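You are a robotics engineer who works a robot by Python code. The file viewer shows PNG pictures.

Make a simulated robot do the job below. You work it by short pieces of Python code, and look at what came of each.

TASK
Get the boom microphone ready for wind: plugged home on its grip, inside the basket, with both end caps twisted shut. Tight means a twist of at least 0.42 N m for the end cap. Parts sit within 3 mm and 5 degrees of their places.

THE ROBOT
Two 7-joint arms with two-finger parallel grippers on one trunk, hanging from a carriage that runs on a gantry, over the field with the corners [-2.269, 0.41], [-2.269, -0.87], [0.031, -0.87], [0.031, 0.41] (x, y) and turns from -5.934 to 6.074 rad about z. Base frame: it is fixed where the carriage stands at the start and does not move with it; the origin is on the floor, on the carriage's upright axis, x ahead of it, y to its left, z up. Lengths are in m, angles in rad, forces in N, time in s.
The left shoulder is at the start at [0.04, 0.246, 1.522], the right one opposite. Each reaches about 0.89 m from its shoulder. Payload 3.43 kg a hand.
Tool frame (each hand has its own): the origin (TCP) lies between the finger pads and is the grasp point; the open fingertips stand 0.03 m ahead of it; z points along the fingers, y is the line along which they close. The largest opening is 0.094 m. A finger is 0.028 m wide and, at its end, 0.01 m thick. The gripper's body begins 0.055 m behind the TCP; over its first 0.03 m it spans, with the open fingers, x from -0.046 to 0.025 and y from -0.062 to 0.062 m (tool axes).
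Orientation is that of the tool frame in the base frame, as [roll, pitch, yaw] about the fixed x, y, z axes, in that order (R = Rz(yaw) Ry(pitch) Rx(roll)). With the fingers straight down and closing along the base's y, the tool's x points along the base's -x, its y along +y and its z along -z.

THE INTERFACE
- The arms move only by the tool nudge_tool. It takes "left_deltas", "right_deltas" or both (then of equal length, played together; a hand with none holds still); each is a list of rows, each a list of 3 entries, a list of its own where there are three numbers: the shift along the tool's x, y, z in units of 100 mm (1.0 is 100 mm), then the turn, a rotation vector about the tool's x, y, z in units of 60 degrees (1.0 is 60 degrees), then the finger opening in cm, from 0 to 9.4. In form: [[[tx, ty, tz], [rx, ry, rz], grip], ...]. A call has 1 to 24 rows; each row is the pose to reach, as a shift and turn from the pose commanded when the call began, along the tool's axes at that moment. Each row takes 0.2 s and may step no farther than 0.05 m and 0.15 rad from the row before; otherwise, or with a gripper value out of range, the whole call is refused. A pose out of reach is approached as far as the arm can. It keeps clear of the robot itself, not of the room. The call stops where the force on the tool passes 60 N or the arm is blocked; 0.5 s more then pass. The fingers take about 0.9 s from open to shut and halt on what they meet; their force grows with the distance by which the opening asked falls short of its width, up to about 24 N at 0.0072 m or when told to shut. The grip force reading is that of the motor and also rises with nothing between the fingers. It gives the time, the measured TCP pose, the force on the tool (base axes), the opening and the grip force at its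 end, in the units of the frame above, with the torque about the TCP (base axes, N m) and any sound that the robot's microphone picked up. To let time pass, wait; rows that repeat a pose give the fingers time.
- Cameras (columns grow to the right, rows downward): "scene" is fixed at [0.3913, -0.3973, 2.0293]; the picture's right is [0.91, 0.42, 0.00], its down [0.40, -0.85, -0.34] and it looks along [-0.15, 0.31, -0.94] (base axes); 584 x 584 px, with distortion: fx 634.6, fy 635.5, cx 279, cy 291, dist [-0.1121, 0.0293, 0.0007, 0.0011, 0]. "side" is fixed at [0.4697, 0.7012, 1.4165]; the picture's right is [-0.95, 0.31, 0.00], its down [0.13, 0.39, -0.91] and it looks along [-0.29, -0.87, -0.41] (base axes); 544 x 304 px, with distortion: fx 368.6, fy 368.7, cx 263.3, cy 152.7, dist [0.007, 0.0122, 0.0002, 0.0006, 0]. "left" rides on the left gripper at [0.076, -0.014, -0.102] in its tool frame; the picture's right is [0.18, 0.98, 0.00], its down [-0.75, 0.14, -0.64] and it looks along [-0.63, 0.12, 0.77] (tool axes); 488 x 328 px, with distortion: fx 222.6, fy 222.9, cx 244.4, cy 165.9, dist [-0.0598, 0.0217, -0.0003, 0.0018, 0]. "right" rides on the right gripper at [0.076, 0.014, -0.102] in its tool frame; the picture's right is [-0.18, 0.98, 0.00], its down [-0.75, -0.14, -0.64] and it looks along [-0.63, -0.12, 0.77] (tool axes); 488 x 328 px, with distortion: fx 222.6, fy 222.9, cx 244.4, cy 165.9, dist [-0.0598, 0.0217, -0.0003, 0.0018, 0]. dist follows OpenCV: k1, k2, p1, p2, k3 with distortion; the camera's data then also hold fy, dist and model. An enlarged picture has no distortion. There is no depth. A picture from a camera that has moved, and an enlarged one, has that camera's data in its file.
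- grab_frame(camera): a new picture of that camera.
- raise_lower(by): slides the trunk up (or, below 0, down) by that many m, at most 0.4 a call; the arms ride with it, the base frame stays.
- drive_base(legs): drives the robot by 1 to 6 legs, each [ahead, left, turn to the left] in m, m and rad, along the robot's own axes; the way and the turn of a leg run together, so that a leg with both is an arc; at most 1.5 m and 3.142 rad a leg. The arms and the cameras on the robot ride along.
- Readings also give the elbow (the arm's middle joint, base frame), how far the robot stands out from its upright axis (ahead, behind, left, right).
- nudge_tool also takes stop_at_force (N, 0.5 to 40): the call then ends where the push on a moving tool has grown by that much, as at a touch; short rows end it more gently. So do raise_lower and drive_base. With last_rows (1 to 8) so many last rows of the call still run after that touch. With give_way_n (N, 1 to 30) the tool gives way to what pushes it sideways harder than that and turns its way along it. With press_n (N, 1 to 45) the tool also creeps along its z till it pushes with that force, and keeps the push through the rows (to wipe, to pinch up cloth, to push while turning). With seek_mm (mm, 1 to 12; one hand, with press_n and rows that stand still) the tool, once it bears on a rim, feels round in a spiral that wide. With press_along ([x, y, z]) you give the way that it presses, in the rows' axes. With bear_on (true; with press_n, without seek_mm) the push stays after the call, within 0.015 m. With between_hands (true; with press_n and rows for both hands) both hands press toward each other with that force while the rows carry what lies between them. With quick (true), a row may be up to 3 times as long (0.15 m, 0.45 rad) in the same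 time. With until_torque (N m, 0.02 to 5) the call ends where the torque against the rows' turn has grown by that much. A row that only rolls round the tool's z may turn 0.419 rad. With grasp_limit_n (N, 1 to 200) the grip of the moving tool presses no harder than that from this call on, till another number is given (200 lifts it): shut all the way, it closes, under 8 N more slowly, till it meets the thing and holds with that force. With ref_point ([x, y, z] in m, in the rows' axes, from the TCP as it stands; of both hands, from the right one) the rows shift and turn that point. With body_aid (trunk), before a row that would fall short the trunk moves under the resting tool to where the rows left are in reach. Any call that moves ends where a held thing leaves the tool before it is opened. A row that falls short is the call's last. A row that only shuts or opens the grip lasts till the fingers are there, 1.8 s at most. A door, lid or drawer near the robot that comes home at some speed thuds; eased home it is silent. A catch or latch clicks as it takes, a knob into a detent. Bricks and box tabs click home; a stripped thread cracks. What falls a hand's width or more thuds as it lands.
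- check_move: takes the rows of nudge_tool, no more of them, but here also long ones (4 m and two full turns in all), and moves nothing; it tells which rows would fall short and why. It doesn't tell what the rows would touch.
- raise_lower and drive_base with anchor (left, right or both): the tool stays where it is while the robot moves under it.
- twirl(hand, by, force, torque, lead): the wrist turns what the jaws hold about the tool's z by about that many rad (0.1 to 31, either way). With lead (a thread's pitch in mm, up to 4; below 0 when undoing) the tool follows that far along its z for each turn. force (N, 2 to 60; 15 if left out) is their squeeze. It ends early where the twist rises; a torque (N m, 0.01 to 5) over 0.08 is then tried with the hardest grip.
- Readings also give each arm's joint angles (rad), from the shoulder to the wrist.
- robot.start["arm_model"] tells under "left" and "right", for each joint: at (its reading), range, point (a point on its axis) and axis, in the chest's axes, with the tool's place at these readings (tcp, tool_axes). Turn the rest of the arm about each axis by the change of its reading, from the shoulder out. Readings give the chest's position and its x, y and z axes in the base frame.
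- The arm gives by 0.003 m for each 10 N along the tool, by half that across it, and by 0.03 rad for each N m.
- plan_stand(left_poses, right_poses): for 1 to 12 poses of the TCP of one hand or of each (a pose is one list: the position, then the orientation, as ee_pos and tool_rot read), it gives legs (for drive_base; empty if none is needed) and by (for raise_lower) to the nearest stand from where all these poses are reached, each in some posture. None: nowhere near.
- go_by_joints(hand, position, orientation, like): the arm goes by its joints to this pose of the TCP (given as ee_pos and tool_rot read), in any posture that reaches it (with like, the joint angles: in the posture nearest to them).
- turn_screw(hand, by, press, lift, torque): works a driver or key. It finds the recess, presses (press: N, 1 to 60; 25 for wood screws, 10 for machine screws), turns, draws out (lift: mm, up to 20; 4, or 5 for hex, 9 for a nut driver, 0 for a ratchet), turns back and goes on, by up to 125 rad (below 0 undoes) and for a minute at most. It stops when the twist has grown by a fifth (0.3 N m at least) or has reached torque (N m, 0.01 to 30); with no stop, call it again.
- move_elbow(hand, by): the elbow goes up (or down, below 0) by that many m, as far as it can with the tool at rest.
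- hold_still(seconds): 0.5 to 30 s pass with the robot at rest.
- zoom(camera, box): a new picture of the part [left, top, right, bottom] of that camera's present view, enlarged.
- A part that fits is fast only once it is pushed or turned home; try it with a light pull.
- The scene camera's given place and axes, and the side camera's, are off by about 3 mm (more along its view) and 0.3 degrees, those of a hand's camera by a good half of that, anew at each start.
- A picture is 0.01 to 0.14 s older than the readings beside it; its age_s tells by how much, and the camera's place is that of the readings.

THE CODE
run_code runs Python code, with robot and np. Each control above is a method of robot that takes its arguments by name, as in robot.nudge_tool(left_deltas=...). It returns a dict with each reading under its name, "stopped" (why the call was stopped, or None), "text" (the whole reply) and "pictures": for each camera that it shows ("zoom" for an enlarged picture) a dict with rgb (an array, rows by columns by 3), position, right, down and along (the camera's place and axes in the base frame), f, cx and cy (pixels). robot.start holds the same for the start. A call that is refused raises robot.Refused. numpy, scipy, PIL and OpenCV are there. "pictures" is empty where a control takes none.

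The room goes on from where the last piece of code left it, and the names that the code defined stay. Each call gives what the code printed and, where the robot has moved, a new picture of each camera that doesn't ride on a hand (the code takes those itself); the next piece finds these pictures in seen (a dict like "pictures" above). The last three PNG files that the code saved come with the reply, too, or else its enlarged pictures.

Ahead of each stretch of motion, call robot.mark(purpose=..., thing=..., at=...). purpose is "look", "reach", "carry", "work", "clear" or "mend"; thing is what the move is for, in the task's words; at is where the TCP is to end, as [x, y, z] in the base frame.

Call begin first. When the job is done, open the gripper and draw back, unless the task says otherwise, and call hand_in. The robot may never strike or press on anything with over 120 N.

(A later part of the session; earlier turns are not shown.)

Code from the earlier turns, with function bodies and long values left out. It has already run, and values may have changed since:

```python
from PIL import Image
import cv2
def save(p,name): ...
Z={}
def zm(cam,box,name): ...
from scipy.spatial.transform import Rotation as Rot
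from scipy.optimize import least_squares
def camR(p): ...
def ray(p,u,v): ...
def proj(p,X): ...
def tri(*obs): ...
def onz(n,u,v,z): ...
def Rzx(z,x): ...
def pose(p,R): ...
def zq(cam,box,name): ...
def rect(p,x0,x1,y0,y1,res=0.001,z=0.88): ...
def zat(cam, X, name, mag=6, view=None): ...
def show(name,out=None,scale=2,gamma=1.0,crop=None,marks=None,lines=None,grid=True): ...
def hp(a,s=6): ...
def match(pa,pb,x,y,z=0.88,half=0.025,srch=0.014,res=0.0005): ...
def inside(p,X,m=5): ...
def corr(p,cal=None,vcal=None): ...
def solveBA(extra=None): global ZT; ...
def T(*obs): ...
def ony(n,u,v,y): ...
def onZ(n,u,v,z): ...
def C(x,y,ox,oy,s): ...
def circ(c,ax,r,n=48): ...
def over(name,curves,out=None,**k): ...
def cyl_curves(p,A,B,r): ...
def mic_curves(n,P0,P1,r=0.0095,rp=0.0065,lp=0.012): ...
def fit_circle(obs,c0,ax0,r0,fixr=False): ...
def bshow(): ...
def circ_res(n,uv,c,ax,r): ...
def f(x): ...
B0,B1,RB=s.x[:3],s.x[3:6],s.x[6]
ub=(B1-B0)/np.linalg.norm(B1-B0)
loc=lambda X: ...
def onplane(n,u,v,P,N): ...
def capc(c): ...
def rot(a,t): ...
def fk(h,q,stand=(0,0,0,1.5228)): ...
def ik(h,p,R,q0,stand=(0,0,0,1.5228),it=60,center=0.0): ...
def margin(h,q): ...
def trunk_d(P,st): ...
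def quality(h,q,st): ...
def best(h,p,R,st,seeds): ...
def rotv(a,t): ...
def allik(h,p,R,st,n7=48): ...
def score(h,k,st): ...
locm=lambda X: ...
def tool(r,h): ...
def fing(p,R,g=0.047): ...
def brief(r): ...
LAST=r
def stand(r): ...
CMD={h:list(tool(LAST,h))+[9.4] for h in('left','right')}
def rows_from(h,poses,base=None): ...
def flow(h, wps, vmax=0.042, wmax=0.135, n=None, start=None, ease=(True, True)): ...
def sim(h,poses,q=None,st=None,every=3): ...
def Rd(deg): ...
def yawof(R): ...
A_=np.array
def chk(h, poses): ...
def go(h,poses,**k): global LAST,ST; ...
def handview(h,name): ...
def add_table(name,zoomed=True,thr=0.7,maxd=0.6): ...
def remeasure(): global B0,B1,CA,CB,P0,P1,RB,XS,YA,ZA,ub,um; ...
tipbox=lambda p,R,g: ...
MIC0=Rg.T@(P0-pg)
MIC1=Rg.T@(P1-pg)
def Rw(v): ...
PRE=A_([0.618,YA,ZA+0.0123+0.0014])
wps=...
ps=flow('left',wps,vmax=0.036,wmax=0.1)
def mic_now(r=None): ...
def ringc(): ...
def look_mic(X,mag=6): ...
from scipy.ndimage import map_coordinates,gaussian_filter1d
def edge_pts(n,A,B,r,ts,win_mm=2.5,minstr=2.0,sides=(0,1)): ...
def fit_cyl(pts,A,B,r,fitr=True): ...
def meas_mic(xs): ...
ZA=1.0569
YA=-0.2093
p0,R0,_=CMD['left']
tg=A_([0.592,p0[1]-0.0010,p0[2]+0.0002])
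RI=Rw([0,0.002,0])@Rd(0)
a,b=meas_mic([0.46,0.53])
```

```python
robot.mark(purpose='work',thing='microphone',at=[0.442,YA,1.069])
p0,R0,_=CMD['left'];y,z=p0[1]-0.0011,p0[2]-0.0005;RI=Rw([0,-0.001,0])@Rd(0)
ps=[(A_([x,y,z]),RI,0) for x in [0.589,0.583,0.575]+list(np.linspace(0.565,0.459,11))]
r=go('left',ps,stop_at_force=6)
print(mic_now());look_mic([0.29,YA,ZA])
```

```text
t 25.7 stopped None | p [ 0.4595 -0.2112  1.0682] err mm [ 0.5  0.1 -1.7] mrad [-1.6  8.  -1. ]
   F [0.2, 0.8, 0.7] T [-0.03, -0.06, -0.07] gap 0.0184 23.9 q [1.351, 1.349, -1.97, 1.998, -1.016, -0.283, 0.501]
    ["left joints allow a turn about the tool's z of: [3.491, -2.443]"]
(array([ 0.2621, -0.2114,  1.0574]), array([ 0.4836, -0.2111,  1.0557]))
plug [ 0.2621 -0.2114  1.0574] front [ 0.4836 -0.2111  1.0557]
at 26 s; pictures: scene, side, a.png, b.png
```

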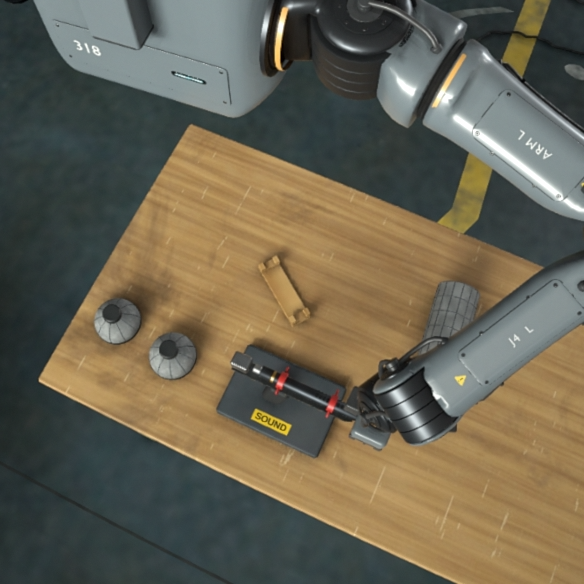

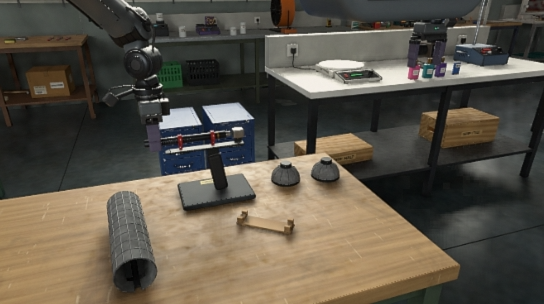

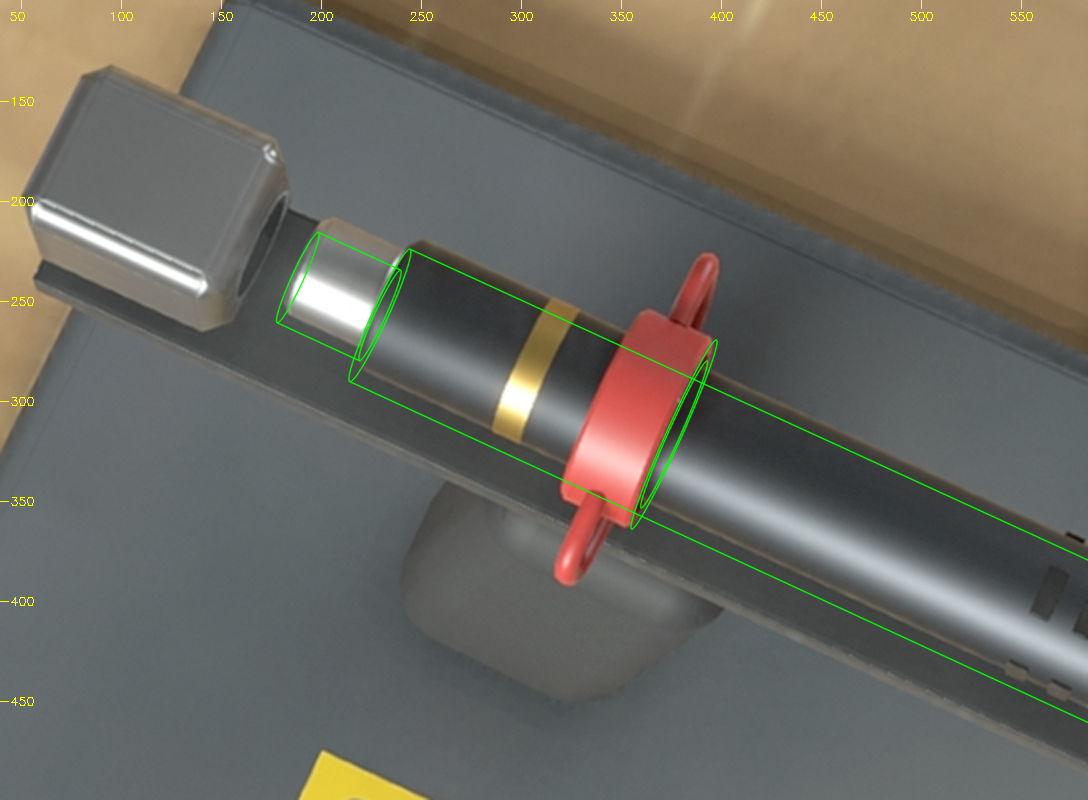

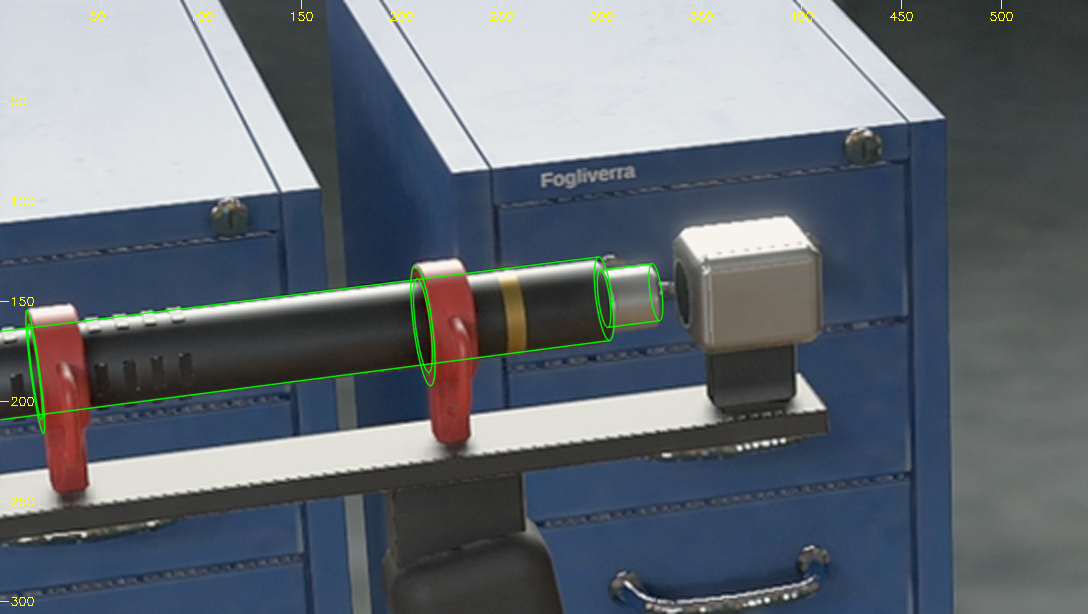

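```python
p0,R0,_=CMD['left'];y,z=p0[1]+0.001,p0[2]+0.0005
ps=[(A_([x,y,z]),RI,0) for x in np.arange(0.456,0.4365,-0.0025)]
r=go('left',ps,stop_at_force=10)
print(mic_now());look_mic([0.29,YA,ZA])
```

```text
t 27.6 stopped None | p [ 0.4398 -0.2101  1.0692] err mm [ 1.3  0.2 -1.2] mrad [-0.6  2.   2. ]
   F [5.1, -0.7, -2.0] T [0.05, 0.06, -0.09] gap 0.0184 23.6 q [1.339, 1.318, -1.962, 2.033, -1.028, -0.314, 0.567]
    ["left joints allow a turn about the tool's z of: [3.491, -2.443]", 'heard: snap']
(array([ 0.2424, -0.2108,  1.0572]), array([ 0.4639, -0.2099,  1.0569]))
plug [ 0.2424 -0.2108  1.0572] front [ 0.4639 -0.2099  1.0569]
at 28 s; pictures: scene, side, a.png, b.png
```

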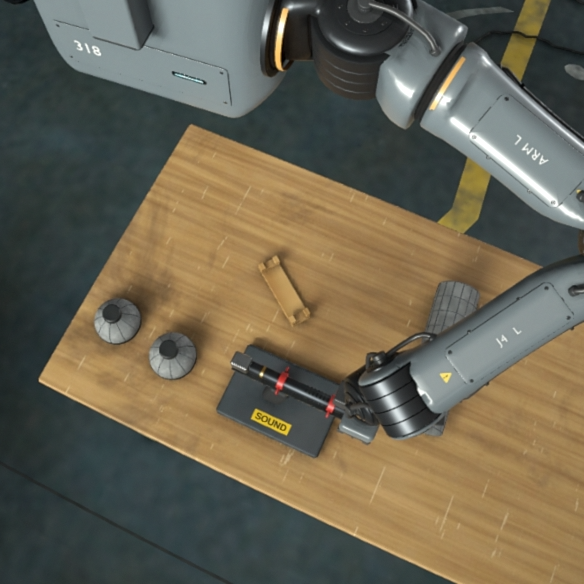

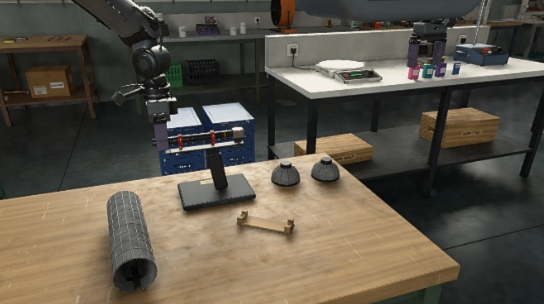

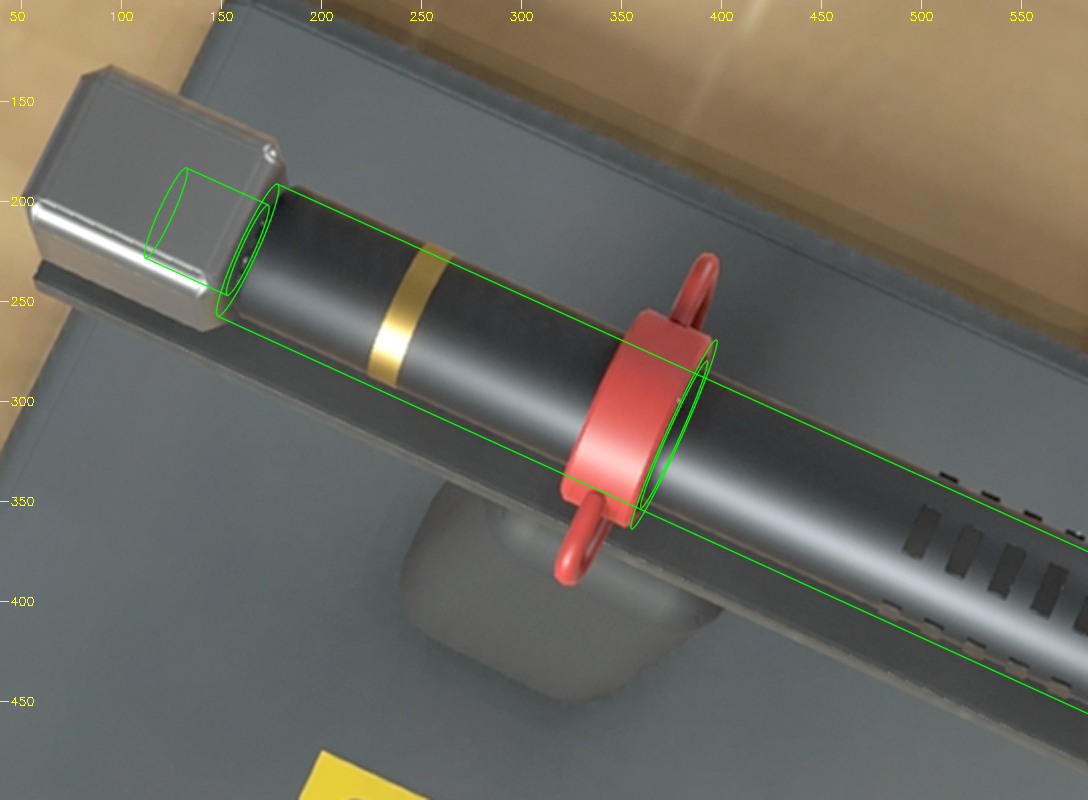

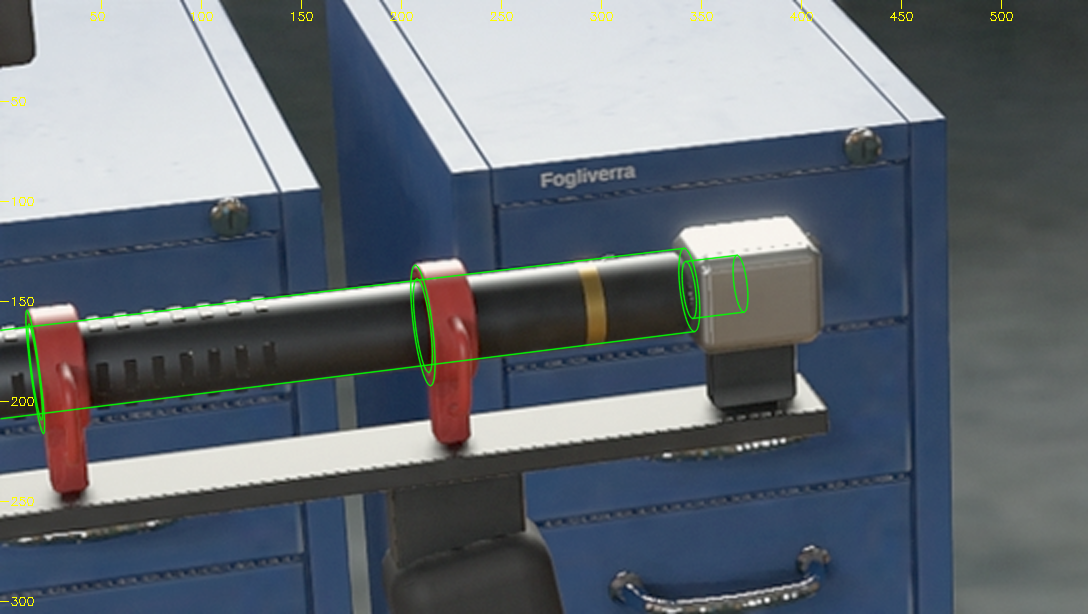

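```python
p0,R0,_=CMD['left']
robot.mark(purpose='clear',thing='microphone',at=[0.452,-0.205,1.125])
q0=p0+[0.0012,0,0]
r=go('left',[(q0,R0,4.5)])
GB=(B0+B1)/2+[0,0,0.006];ab=np.degrees(np.arctan2(ub[1],ub[0]));print(GB,ab)
robot.mark(purpose='reach',thing='basket',at=[float(v) for v in GB])
wps=[(A_([0.444,-0.21,1.105]),Rd(0),5),(A_([0.47,-0.185,1.135]),Rd(20),7),(A_([0.525,-0.07,1.10]),Rd(72),9.4),(GB+[0,0,0.095],Rd(ab),9.4)]
ps=flow('left',wps,vmax=0.035);print(len(ps),chk('left',ps+[(GB,Rd(ab),9.4)]))
r=go('left',ps);handview('left','L3')
add_table('L3');solveBA();remeasure()
over('L3',cyl_curves(corr('L3'),B0,B1,RB),'a.png',scale=2)
zat('scene',[0.35,YA,ZA],'s_m',mag=4);show('s_m','b.png',1.5,0.7)
```

```text
t 28.3 stopped None | p [ 0.4391 -0.21    1.0702] err mm [-0.6  0.3 -0.2] mrad [-0.6  2.   1. ]
   F [0.0, 0.2, 1.0] T [0.0, -0.01, 0.0] gap 0.0453 0.0 q [1.339, 1.318, -1.962, 2.037, -1.028, -0.316, 0.569]
    ["left joints allow a turn about the tool's z of: [3.491, -2.443]"]
[ 0.5406 -0.0243  0.9275] 95.07558734593678
16 every row is in reach
t 32.1 stopped None | p [ 0.5408 -0.0242  1.021 ] err mm [ 0.2  0.1 -1.5] mrad [3.8 1.9 0.6]
   F [-0.7, -0.4, 0.1] T [0.02, 0.02, -0.01] gap 0.0916 0.1 q [1.216, 1.775, -2.253, 2.032, -0.576, -0.321, 1.641]
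    ["left joints allow a turn about the tool's z of: [4.712, -1.396]"]
L3 t0.37_-0.08 [0.86 0.02] [0.6 0.2]
L3 t0.43_-0.02 [0.86 0.01] [0.3 0. ]
L3 t0.67_-0.02 [0.92 0.01] [ 0.1 -0.2]
L3 t0.67_0.04 [0.96 0.04] [-0.1 -0.4]
L3 t0.73_-0.02 [0.92 0.02] [-0.  -0.4]
L3 t0.73_0.04 [0.93 0.02] [-0.1 -0.4]
L3 t0.79_-0.08 [0.96 0.06] [-0.  -0.5]
L3 t0.79_-0.02 [0.96 0.03] [ 0.  -0.4]
ZT 0.8807 +- 0.0015 rms mm 0.13822860714507826 max 0.9462362408713488
scene [-0.2 -0.9 -2.4  4.1 -1.4 -0.3] +- [1.2 1.4 1.9 1.1 1.  1.4]
side [ 1.   0.3 -1.  -1.2 -0.8 -4. ] +- [1.4 1.5 1.6 1.  1.5 0.7]
left [ 0.8  2.   4.4  0.8 -3.5  0.8] +- [0.6 0.9 1.  1.3 1.5 1.4]
right [ 2.3 -1.2 -2.6 -0.4 -3.  -0.3] +- [1.  1.1 1.2 1.9 1.8 2.1]
L1 [ 0.   0.1  0.2  0.4  0.5 -0.4]
L2 [ 0.2 -0.2  0.1 -0.4 -0.7 -0.5]
L3 [-0.   0.  -0.1 -0.1 -0.   0.4]
left0 [-0.2  0.2 -0.   0.2 -0.3  0.7]
right0 [ 0.1 -0.1 -0.1 -0.1 -0.5 -0. ]
shM [ 0.4238 -0.2214  1.0286]
shP [ 0.4238 -0.1973  1.028 ]
tipM [ 0.4357 -0.2174  1.0268]
tipP [ 0.4356 -0.2013  1.0268]
mic [0.1366 0.0494 0.904 ] [ 0.3147 -0.0824  0.9039] 
basket [ 0.5526 -0.1586  0.9212] [0.5288 0.1099 0.9212] 0.03988168174942029 
caps [-0.0343 -0.2068  0.938 ] [ 0.0928 -0.2211  0.9383] 
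axis -0.20933006969256146 1.056272884551909 socket [ 0.256  -0.2097  1.0567]
at 32 s; pictures: scene, side, a.png, b.png
```

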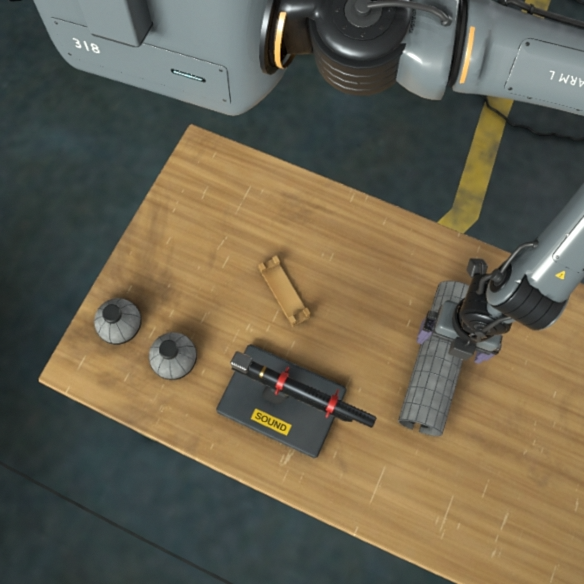

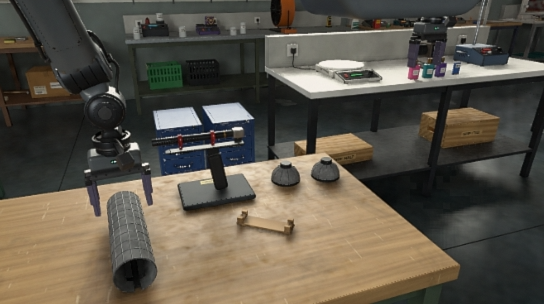

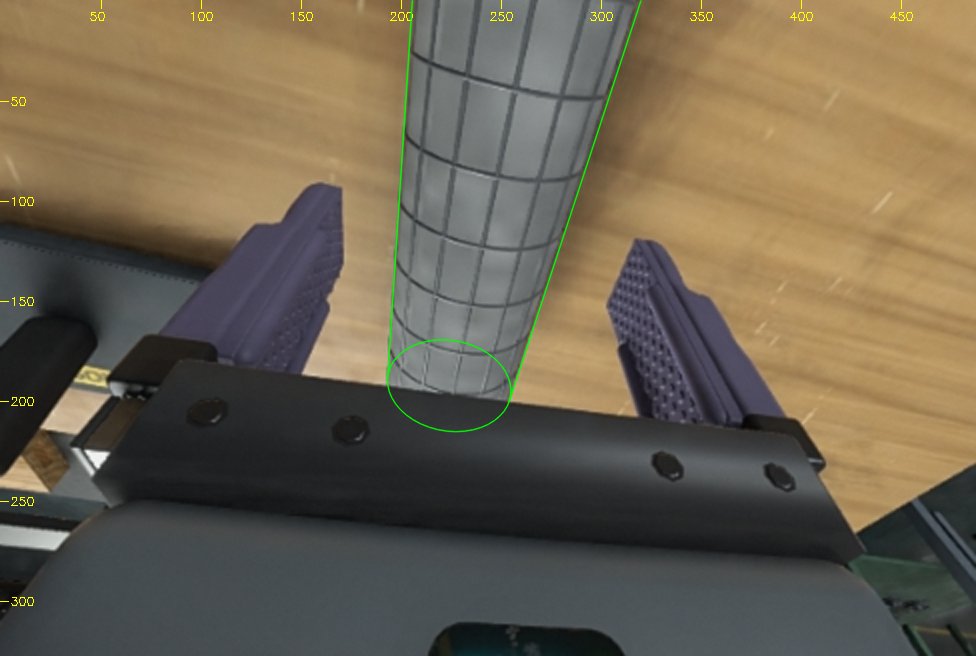

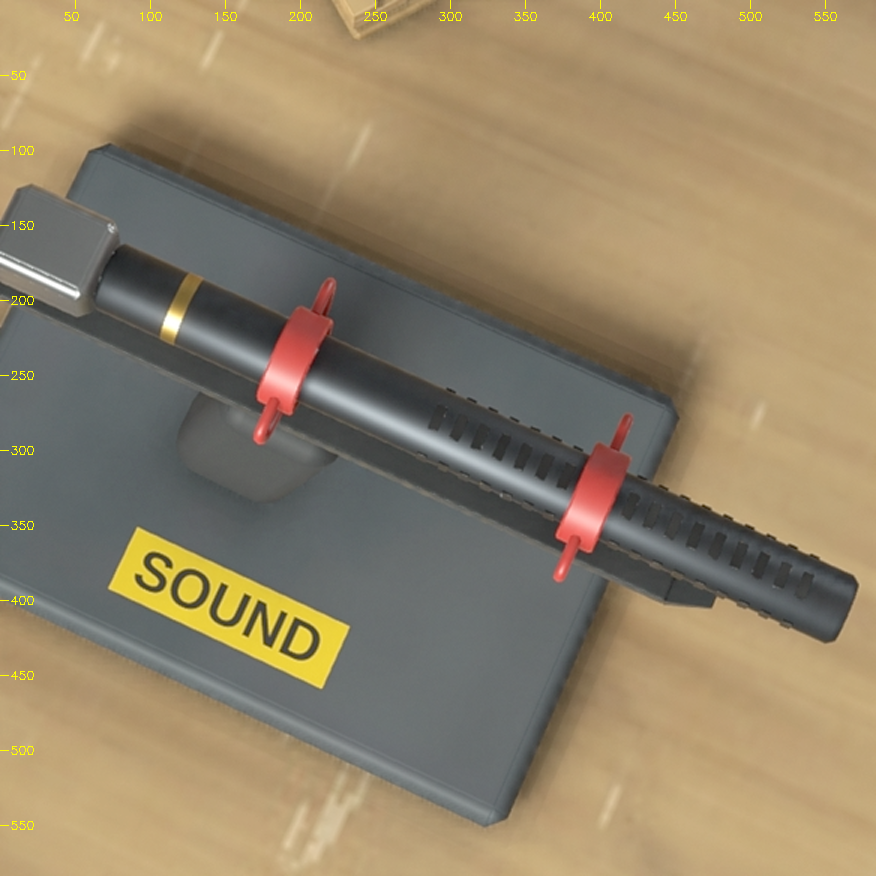

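```python
GB=(B0+B1)/2+[0,0,0.006];ab=np.degrees(np.arctan2(ub[1],ub[0]))
ps=flow('left',[(GB,Rd(ab),9.4)],vmax=0.025)
r=go('left',ps+[(GB,Rd(ab),0)])
pg,Rg=tool(r,'left');BK0=Rg.T@(B0-pg);BK1=Rg.T@(B1-pg);print(BK0,BK1)
zat('side',B1,'d_g',mag=4);over('d_g',cyl_curves(corr('d_g'),B0,B1,RB),'a.png',scale=2,gamma=0.7)
```

```text
t 34.8 stopped None | p [ 0.5406 -0.0259  0.9264] err mm [-0.1 -1.5 -0.8] mrad [1.7 3.8 0.9]
   F [-0.1, 1.0, -0.3] T [-0.18, 0.01, -0.01] gap 0.0818 23.5 q [0.876, 1.449, -2.203, 1.773, -0.258, -0.271, 1.731]
    ["left joints allow a turn about the tool's z of: [4.712, -1.222]"]
[-0.1333  0.0001  0.0049] [0.1363 0.0003 0.0055]
at 35 s; pictures: scene, side, a.png
```

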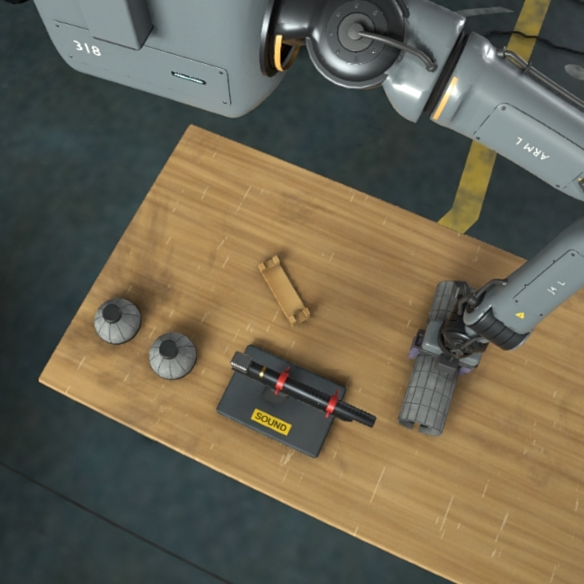

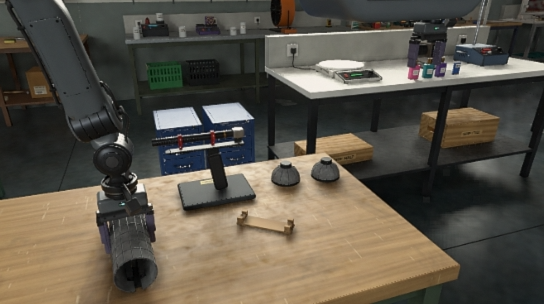

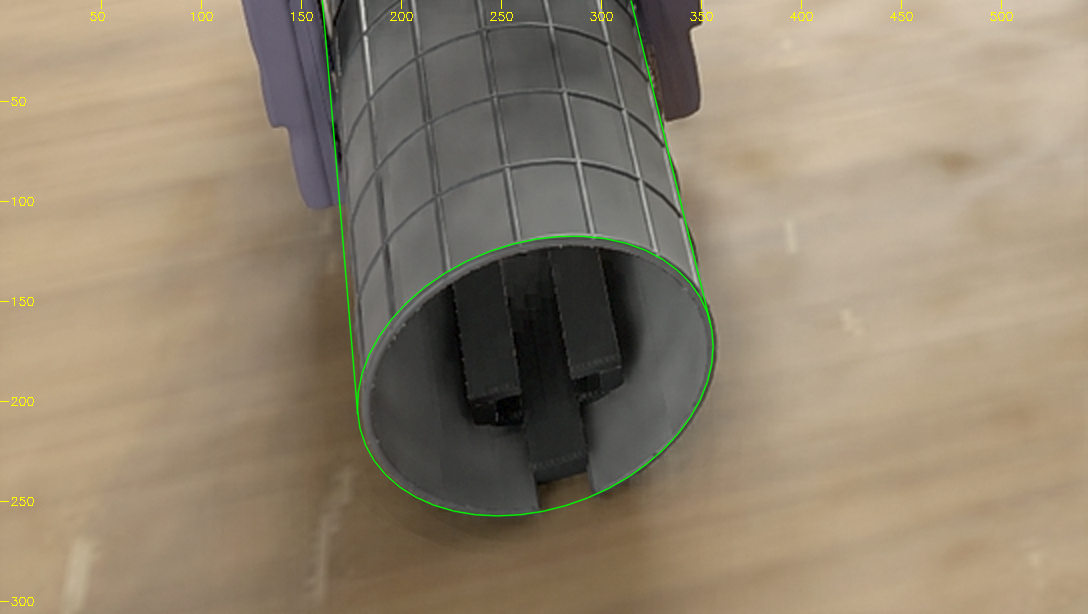

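```python
for a_ in[(540,510),(595,490)]: print('slot far',loc(onplane('d_g',*C(*a_,0,0,2),B1,ub)),end=' ')
ZA=1.0566;YA=-0.2094
zt=ZA+0.0052+0.0015
robot.mark(purpose='carry',thing='basket',at=[0.346,YA,zt])
wps=[(GB+[0.003,0,0.04],Rd(ab),0),(A_([0.60,-0.075,1.035]),Rd(66),0),(A_([0.635,-0.165,zt]),Rd(20),0),(A_([0.62,YA,zt]),Rd(0),0),(A_([0.576,YA,zt]),Rd(0),0)]
ps=flow('left',wps,vmax=0.03,wmax=0.125);print(len(ps))
mic=np.linspace([0.25,YA,ZA],[0.467,YA,ZA],40);rail=np.linspace([0.25,YA,1.026],[0.436,YA,1.026],40)
for p,R,g in ps:
    c=circ(p+R@BK0,R[:,0],0.04);print('%.3f'%min(np.linalg.norm(c[:,None]-mic,axis=2).min()-0.01,np.linalg.norm(c[:,None]-rail,axis=2).min()-0.008),end=' ')
print(chk('left',ps))
```

```text
slot far [269.5   5.1 -39.2] slot far [269.5  -7.8 -37.9] 18
0.111 0.095 0.076 0.062 0.052 0.046 0.040 0.036 0.034 0.034 0.034 0.036 0.036 0.032 0.030 0.029 0.009 0.002 every row is in reach
at 35 s; pictures: scene, side
```

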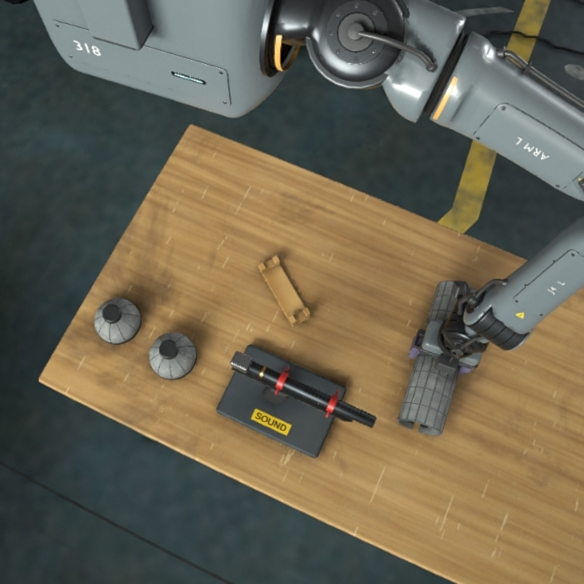

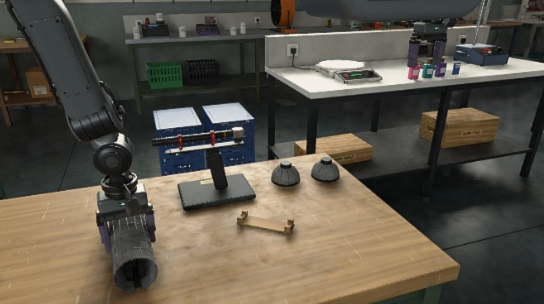

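```python
wps[-1]=(A_([0.578,YA,zt]),Rd(0),0)
ps=flow('left',wps,vmax=0.03,wmax=0.125)
r=go('left',ps)
def bk_now(r=None):
    p,R=tool(r or LAST,'left');return p+R@BK0,p+R@BK1
def look_b(X,mag=5):
    a,b=bk_now();print('basket',a,b)
    zat('scene',X,'s_m',mag=mag);zat('side',X,'d_m',mag=mag)
    over('s_m',cyl_curves(corr('s_m'),a,b,RB),'a.png',scale=1.8,gamma=0.7);over('d_m',cyl_curves(corr('d_m'),a,b,RB),'b.png',scale=2,gamma=0.7)
look_b([0.46,YA,ZA])
```

```text
t 38.9 stopped None | p [ 0.5774 -0.2096  1.0617] err mm [-0.6 -0.2 -1.6] mrad [-0.6 -1.   5. ]
   F [1.0, 0.3, -1.6] T [-0.02, 0.0, -0.01] gap 0.0818 23.5 q [1.056, 1.47, -1.644, 1.73, -0.997, -0.138, 0.152]
    ["left joints allow a turn about the tool's z of: [3.142, -2.793]"]
basket [ 0.4442 -0.2104  1.0567] [ 0.7137 -0.2093  1.0563]
at 39 s; pictures: scene, side, a.png, b.png
```

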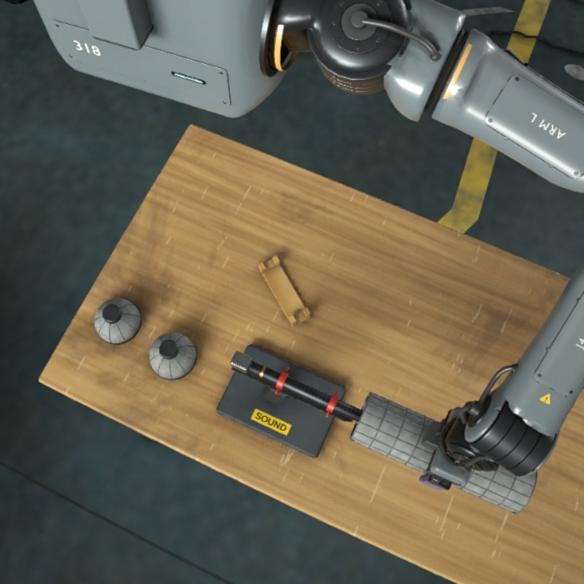

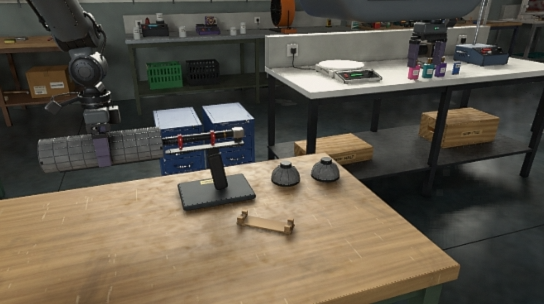

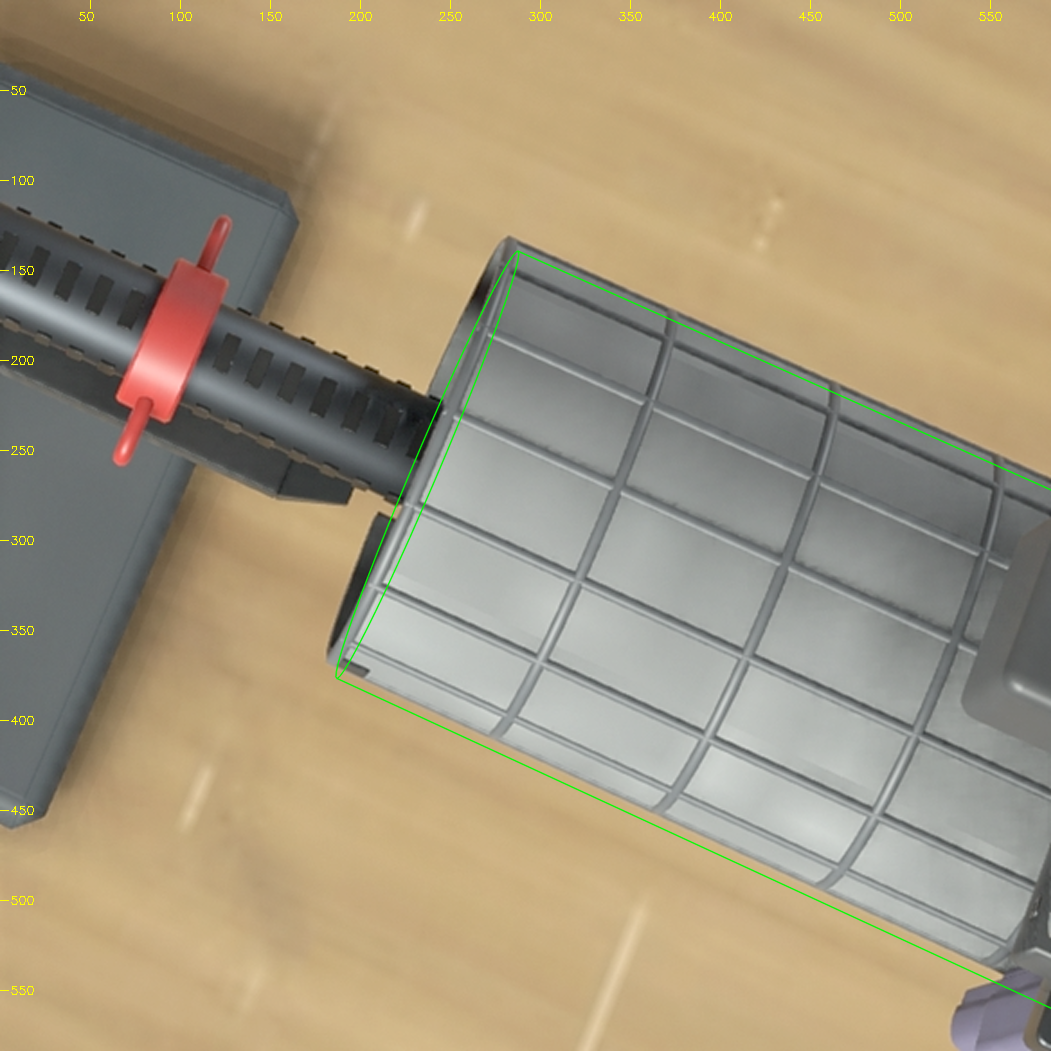

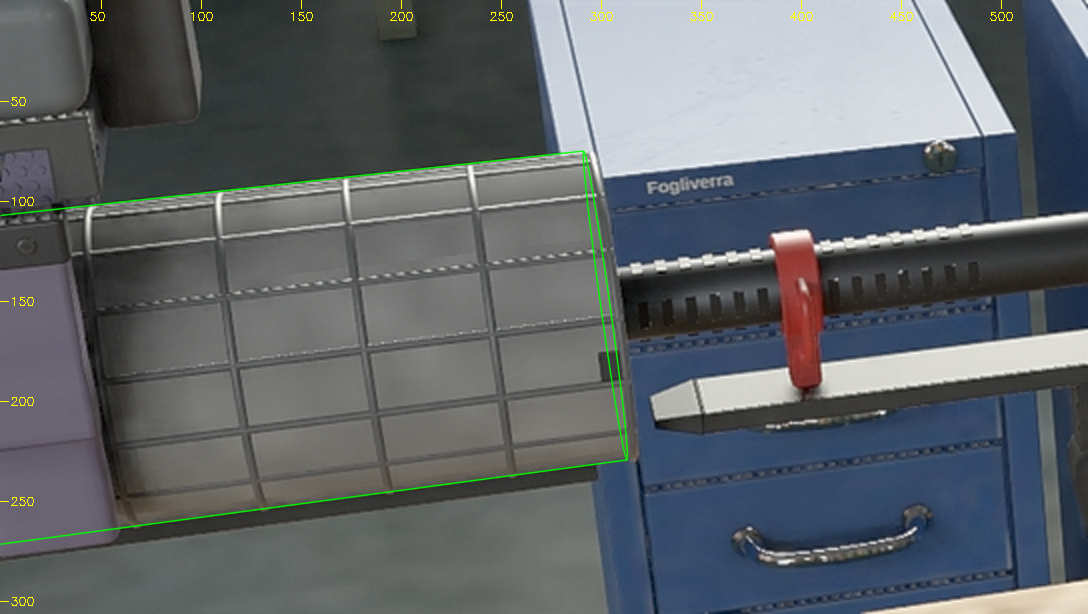

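```python
def meas_b(xs,top_only=True):
    a,b=bk_now();pts=[]
    for i,x in enumerate(xs):
        n='s_bb%d'%i;zat('scene',[x,YA,ZA],n,mag=5);pts+=edge_pts(n,a,b,0.0393,np.r_[np.linspace(0.02,0.38,30),np.linspace(0.7,0.98,25)],win_mm=3.5)
        n='d_bb%d'%i;zat('side',[x,YA,ZA],n,mag=5)
        sd=int(cyl_curves(corr(n),a,b,0.0393)[3][0][2]>a[2])
        pts+=edge_pts(n,a,b,0.0393,np.r_[np.linspace(0.02,0.3,30),np.linspace(0.7,0.98,25)],win_mm=3,sides=(sd,))
    return fit_cyl(pts,a,b,0.0393)
def unroll(n,a,b,s0,s1,r=0.0395):
    ax=(b-a)/np.linalg.norm(b-a);e1=np.cross([0,0,1],ax);e1/=np.linalg.norm(e1);e2=np.cross(ax,e1)
    th=np.radians(np.arange(-120,120,0.1));ss=np.linspace(s0,s1,40)
    P=a+ss[:,None,None]*ax+r*(np.sin(th)[None,:,None]*e1+np.cos(th)[None,:,None]*e2)
    uv=proj(corr(n),P.reshape(-1,3)).reshape(len(ss),len(th),2).astype(np.float32)
    g=cv2.remap(np.ascontiguousarray(Z[n]['rgb']),uv[...,0],uv[...,1],cv2.INTER_LINEAR).mean((0,2))
    return np.degrees(th),g
from scipy.signal import find_peaks
def ribs(n,a,b,s0,s1,lo,hi):
    th,g=unroll(n,a,b,s0,s1);d=gaussian_filter1d(g,40)-gaussian_filter1d(g,8);k,_=find_peaks(d,height=3,distance=100);return np.round([t for t in th[k] if lo<t<hi],1)
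a,b=meas_b([0.48,0.68])
print('now ',ribs('s_bb0',a,b,0.005,0.055,-70,50),ribs('s_bb1',a,b,0.215,0.265,-70,50),ribs('d_bb0',a,b,0.01,0.055,0,120))
print('then',ribs('s_b0',B0,B1,0.005,0.055,-55,70),ribs('s_b1',B0,B1,0.215,0.265,-55,70),ribs('l_basket',B0,B1,0.02,0.25,-30,80))
over('s_bb0',cyl_curves(corr('s_bb0'),a,b,0.0393),'a.png',scale=1.5,gamma=0.7);over('d_bb1',cyl_curves(corr('d_bb1'),a,b,0.0393),'b.png',scale=2,gamma=0.7)
```

```text
fit n 162 dr 0.48 med res 0.16 [ 0.4441 -0.2081  1.0544] [ 0.7137 -0.2067  1.0546]
now  [-47.3 -23.3   1.2  25.5  47.9] [-47.8 -23.7   0.7  13.3] [ 20.2  45.5  69.9  93.  115.5]
then [-47.2 -24.1   0.1  24.3  47.8] [-47.5 -23.9   0.1  24.1  47.6] [-23.2   0.7  24.6  48.3  72.8]
at 39 s; pictures: a.png, b.png
```

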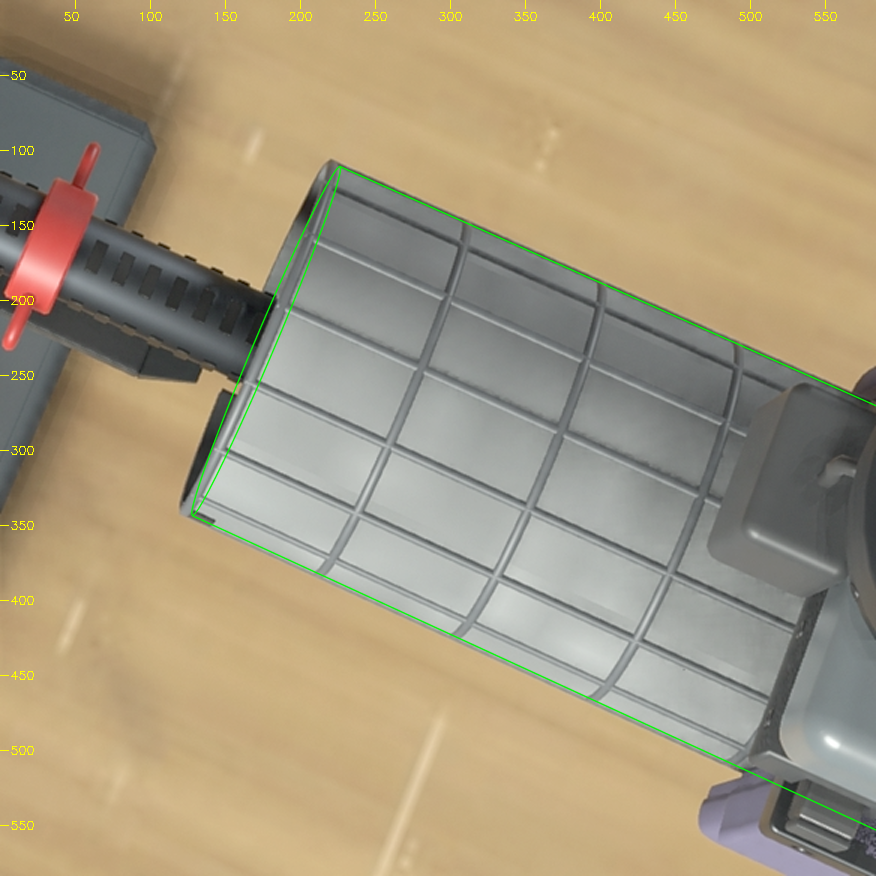

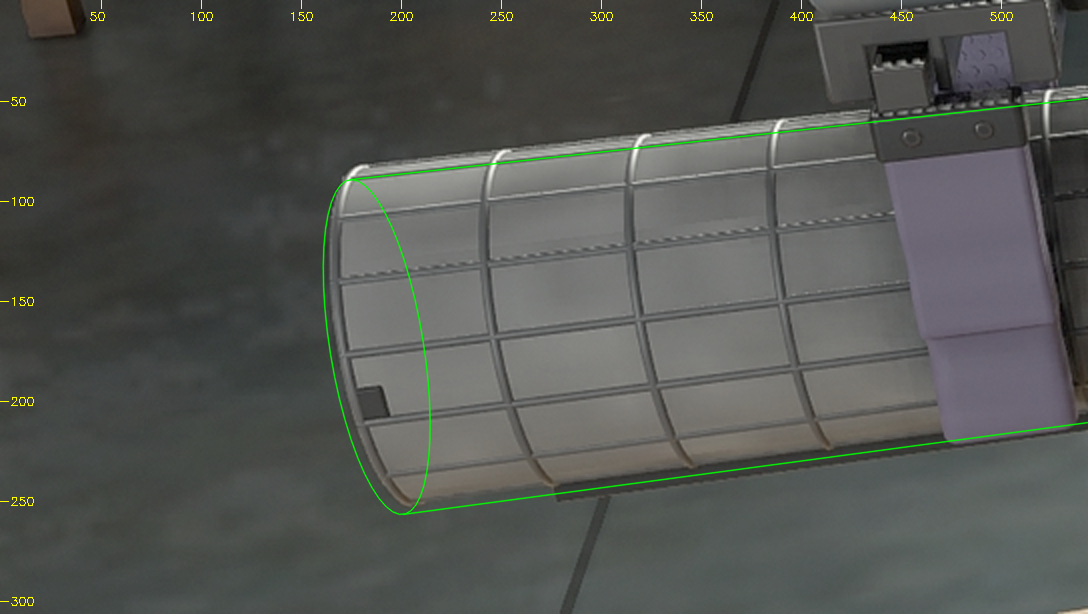

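```python
wb=np.cross(ub,[0,0,1]);wb/=np.linalg.norm(wb);vb=np.cross(wb,ub)
for s0 in(0.010,0.011):
    print(s0,[tuple(loc(onplane('r_b0',*C(*a_,160,55,6),B0+ub*s0,ub))[1:].tolist()) for a_ in[(303,690),(330,538),(308,522),(290,599),(238,555),(237,465),(402,207),(372,368),(350,352),(340,155),(288,288),(268,272)]])
def ribfit(a,b,views):
    for it in range(3):
        ax=(b-a)/np.linalg.norm(b-a);e1=np.cross([0,0,1],ax);e1/=np.linalg.norm(e1);e2=np.cross(ax,e1);L=np.linalg.norm(b-a);rows=[];rhs=[]
        for n,s0,s1 in views:
            sm=(s0+s1)/2;v=corr(n)['position']-(a+ax*sm);va=np.degrees(np.arctan2(v@e1,v@e2))
            for t in ribs(n,a,b,s0,s1,va-58,va+58):
                k=round(t/24)*24
                if abs(t-k)>7: continue
                c=np.cos(np.radians(t-va));tv=np.array([np.cos(np.radians(va)),-np.sin(np.radians(va))]);w=sm/L
                rows.append([*(tv*(1-w)),*(tv*w),39.5*c]);rhs.append(np.radians(t-k)*39.5*c)
            for nn,u,vv in (edge_pts(n,a,b,0.0398,np.linspace(s0,s1,6)/L,2.0) if n[0]=='s' else []):
                o,d=ray(corr(nn),u,vv);N=np.cross(d,ax);N/=np.linalg.norm(N);h=(o-a)@N*1000;w=sm/L
                rows.append(np.array([N@e1*(1-w),N@e2*(1-w),N@e1*w,N@e2*w,0])*0.5);rhs.append((h-np.sign(h)*39.8)*0.5)
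        x=least_squares(lambda x:np.array(rows)@x-rhs,np.zeros(5),loss='soft_l1',f_scale=0.2).x
        a=a+(x[0]*e1+x[1]*e2)/1000;b=b+(x[2]*e1+x[3]*e2)/1000
    print(a,b,'roll(top toward +y) mrad %.1f'%(x[4]*1000),len(rows));return a,b
a,b=ribfit(a+[0,0,0.002],b+[0,0,0.002],[('s_bb0',0.005,0.055),('s_bb1',0.215,0.265),('d_bb0',0.01,0.055),('d_bb1',0.215,0.262)])
Image.fromarray(np.vstack([over('d_bb0',cyl_curves(corr('d_bb0'),a,b,0.0399),scale=2,gamma=0.7)[100:560],over('d_bb1',cyl_curves(corr('d_bb1'),a,b,0.0399),scale=2,gamma=0.7)[100:560]])).save('b.png')
```

```text
0.01 [(17.1, -25.1), (5.9, -25.6), (6.2, -28.0), (12.1, -28.2), (12.4, -34.1), (6.7, -36.0), (-18.1, -25.6), (-6.9, -25.2), (-6.7, -27.5), (-18.1, -32.3), (-7.3, -34.6), (-7.2, -36.9)]
0.011 [(18.4, -26.6), (7.2, -27.2), (7.4, -29.6), (13.4, -29.8), (13.7, -35.7), (7.9, -37.6), (-17.0, -27.1), (-5.7, -26.7), (-5.5, -29.1), (-17.0, -33.9), (-6.1, -36.2), (-6.0, -38.5)]
[ 0.4441 -0.2084  1.0564] [ 0.7137 -0.207   1.0565] roll(top toward +y) mrad 10.0 35
at 39 s; pictures: b.png
```

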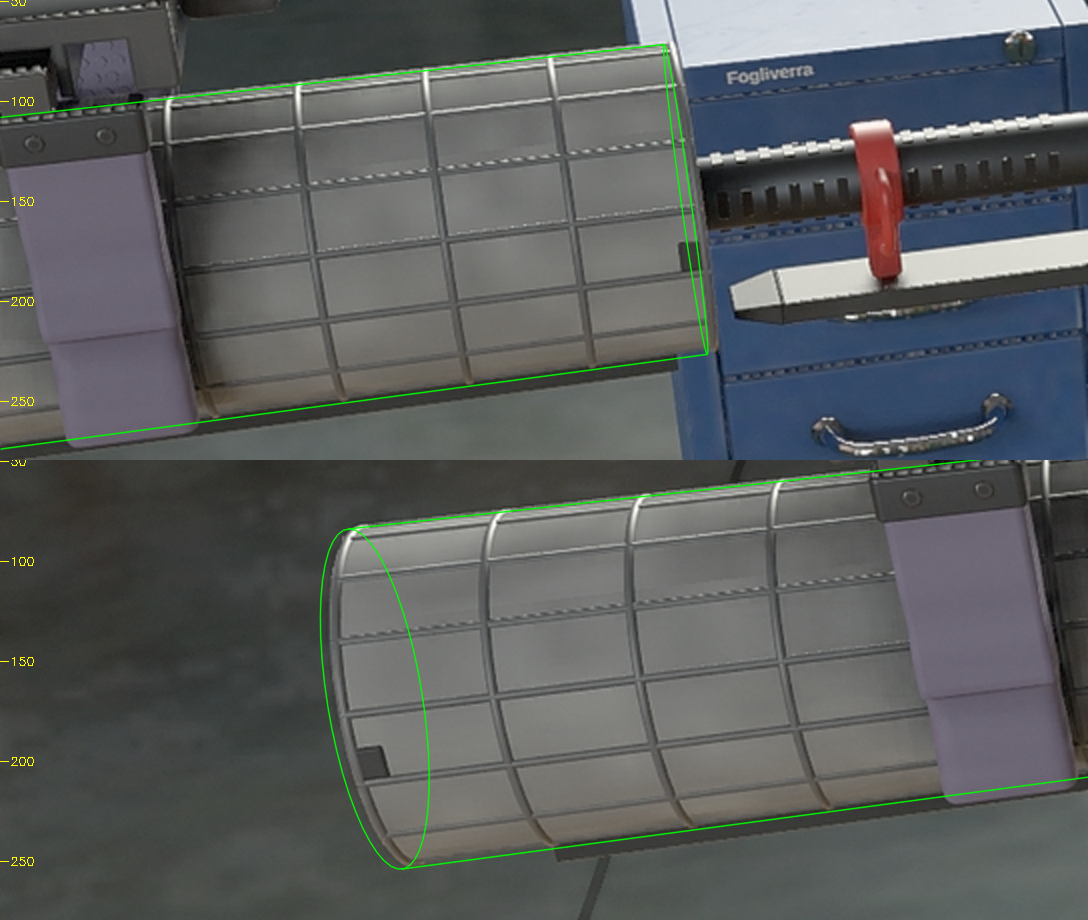

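```python
robot.mark(purpose='work',thing='basket',at=[0.346,YA,zt])
p0,R0,_=CMD['left'];y,z=p0[1]-0.0015,p0[2]+0.0004;RK=Rw([0.008,0,-0.003])@Rd(0)
ps=[(A_([x,y,z]),RK,0) for x in [0.573,0.567]+list(np.linspace(0.56,0.52,6))]
r=go('left',ps,stop_at_force=6)
look_b([0.40,YA,ZA])
```

```text
t 41.7 stopped None | p [ 0.5207 -0.2109  1.063 ] err mm [ 0.7  0.  -0.7] mrad [-0.4  2.   3. ]
   F [0.7, -0.7, -2.0] T [-0.02, -0.06, 0.04] gap 0.0818 24.0 q [1.082, 1.422, -1.681, 1.857, -1.019, -0.223, 0.302]
    ["left joints allow a turn about the tool's z of: [3.316, -2.618]"]
basket [ 0.3874 -0.211   1.0584] [ 0.657  -0.2112  1.0572]
at 42 s; pictures: scene, side, a.png, b.png
```

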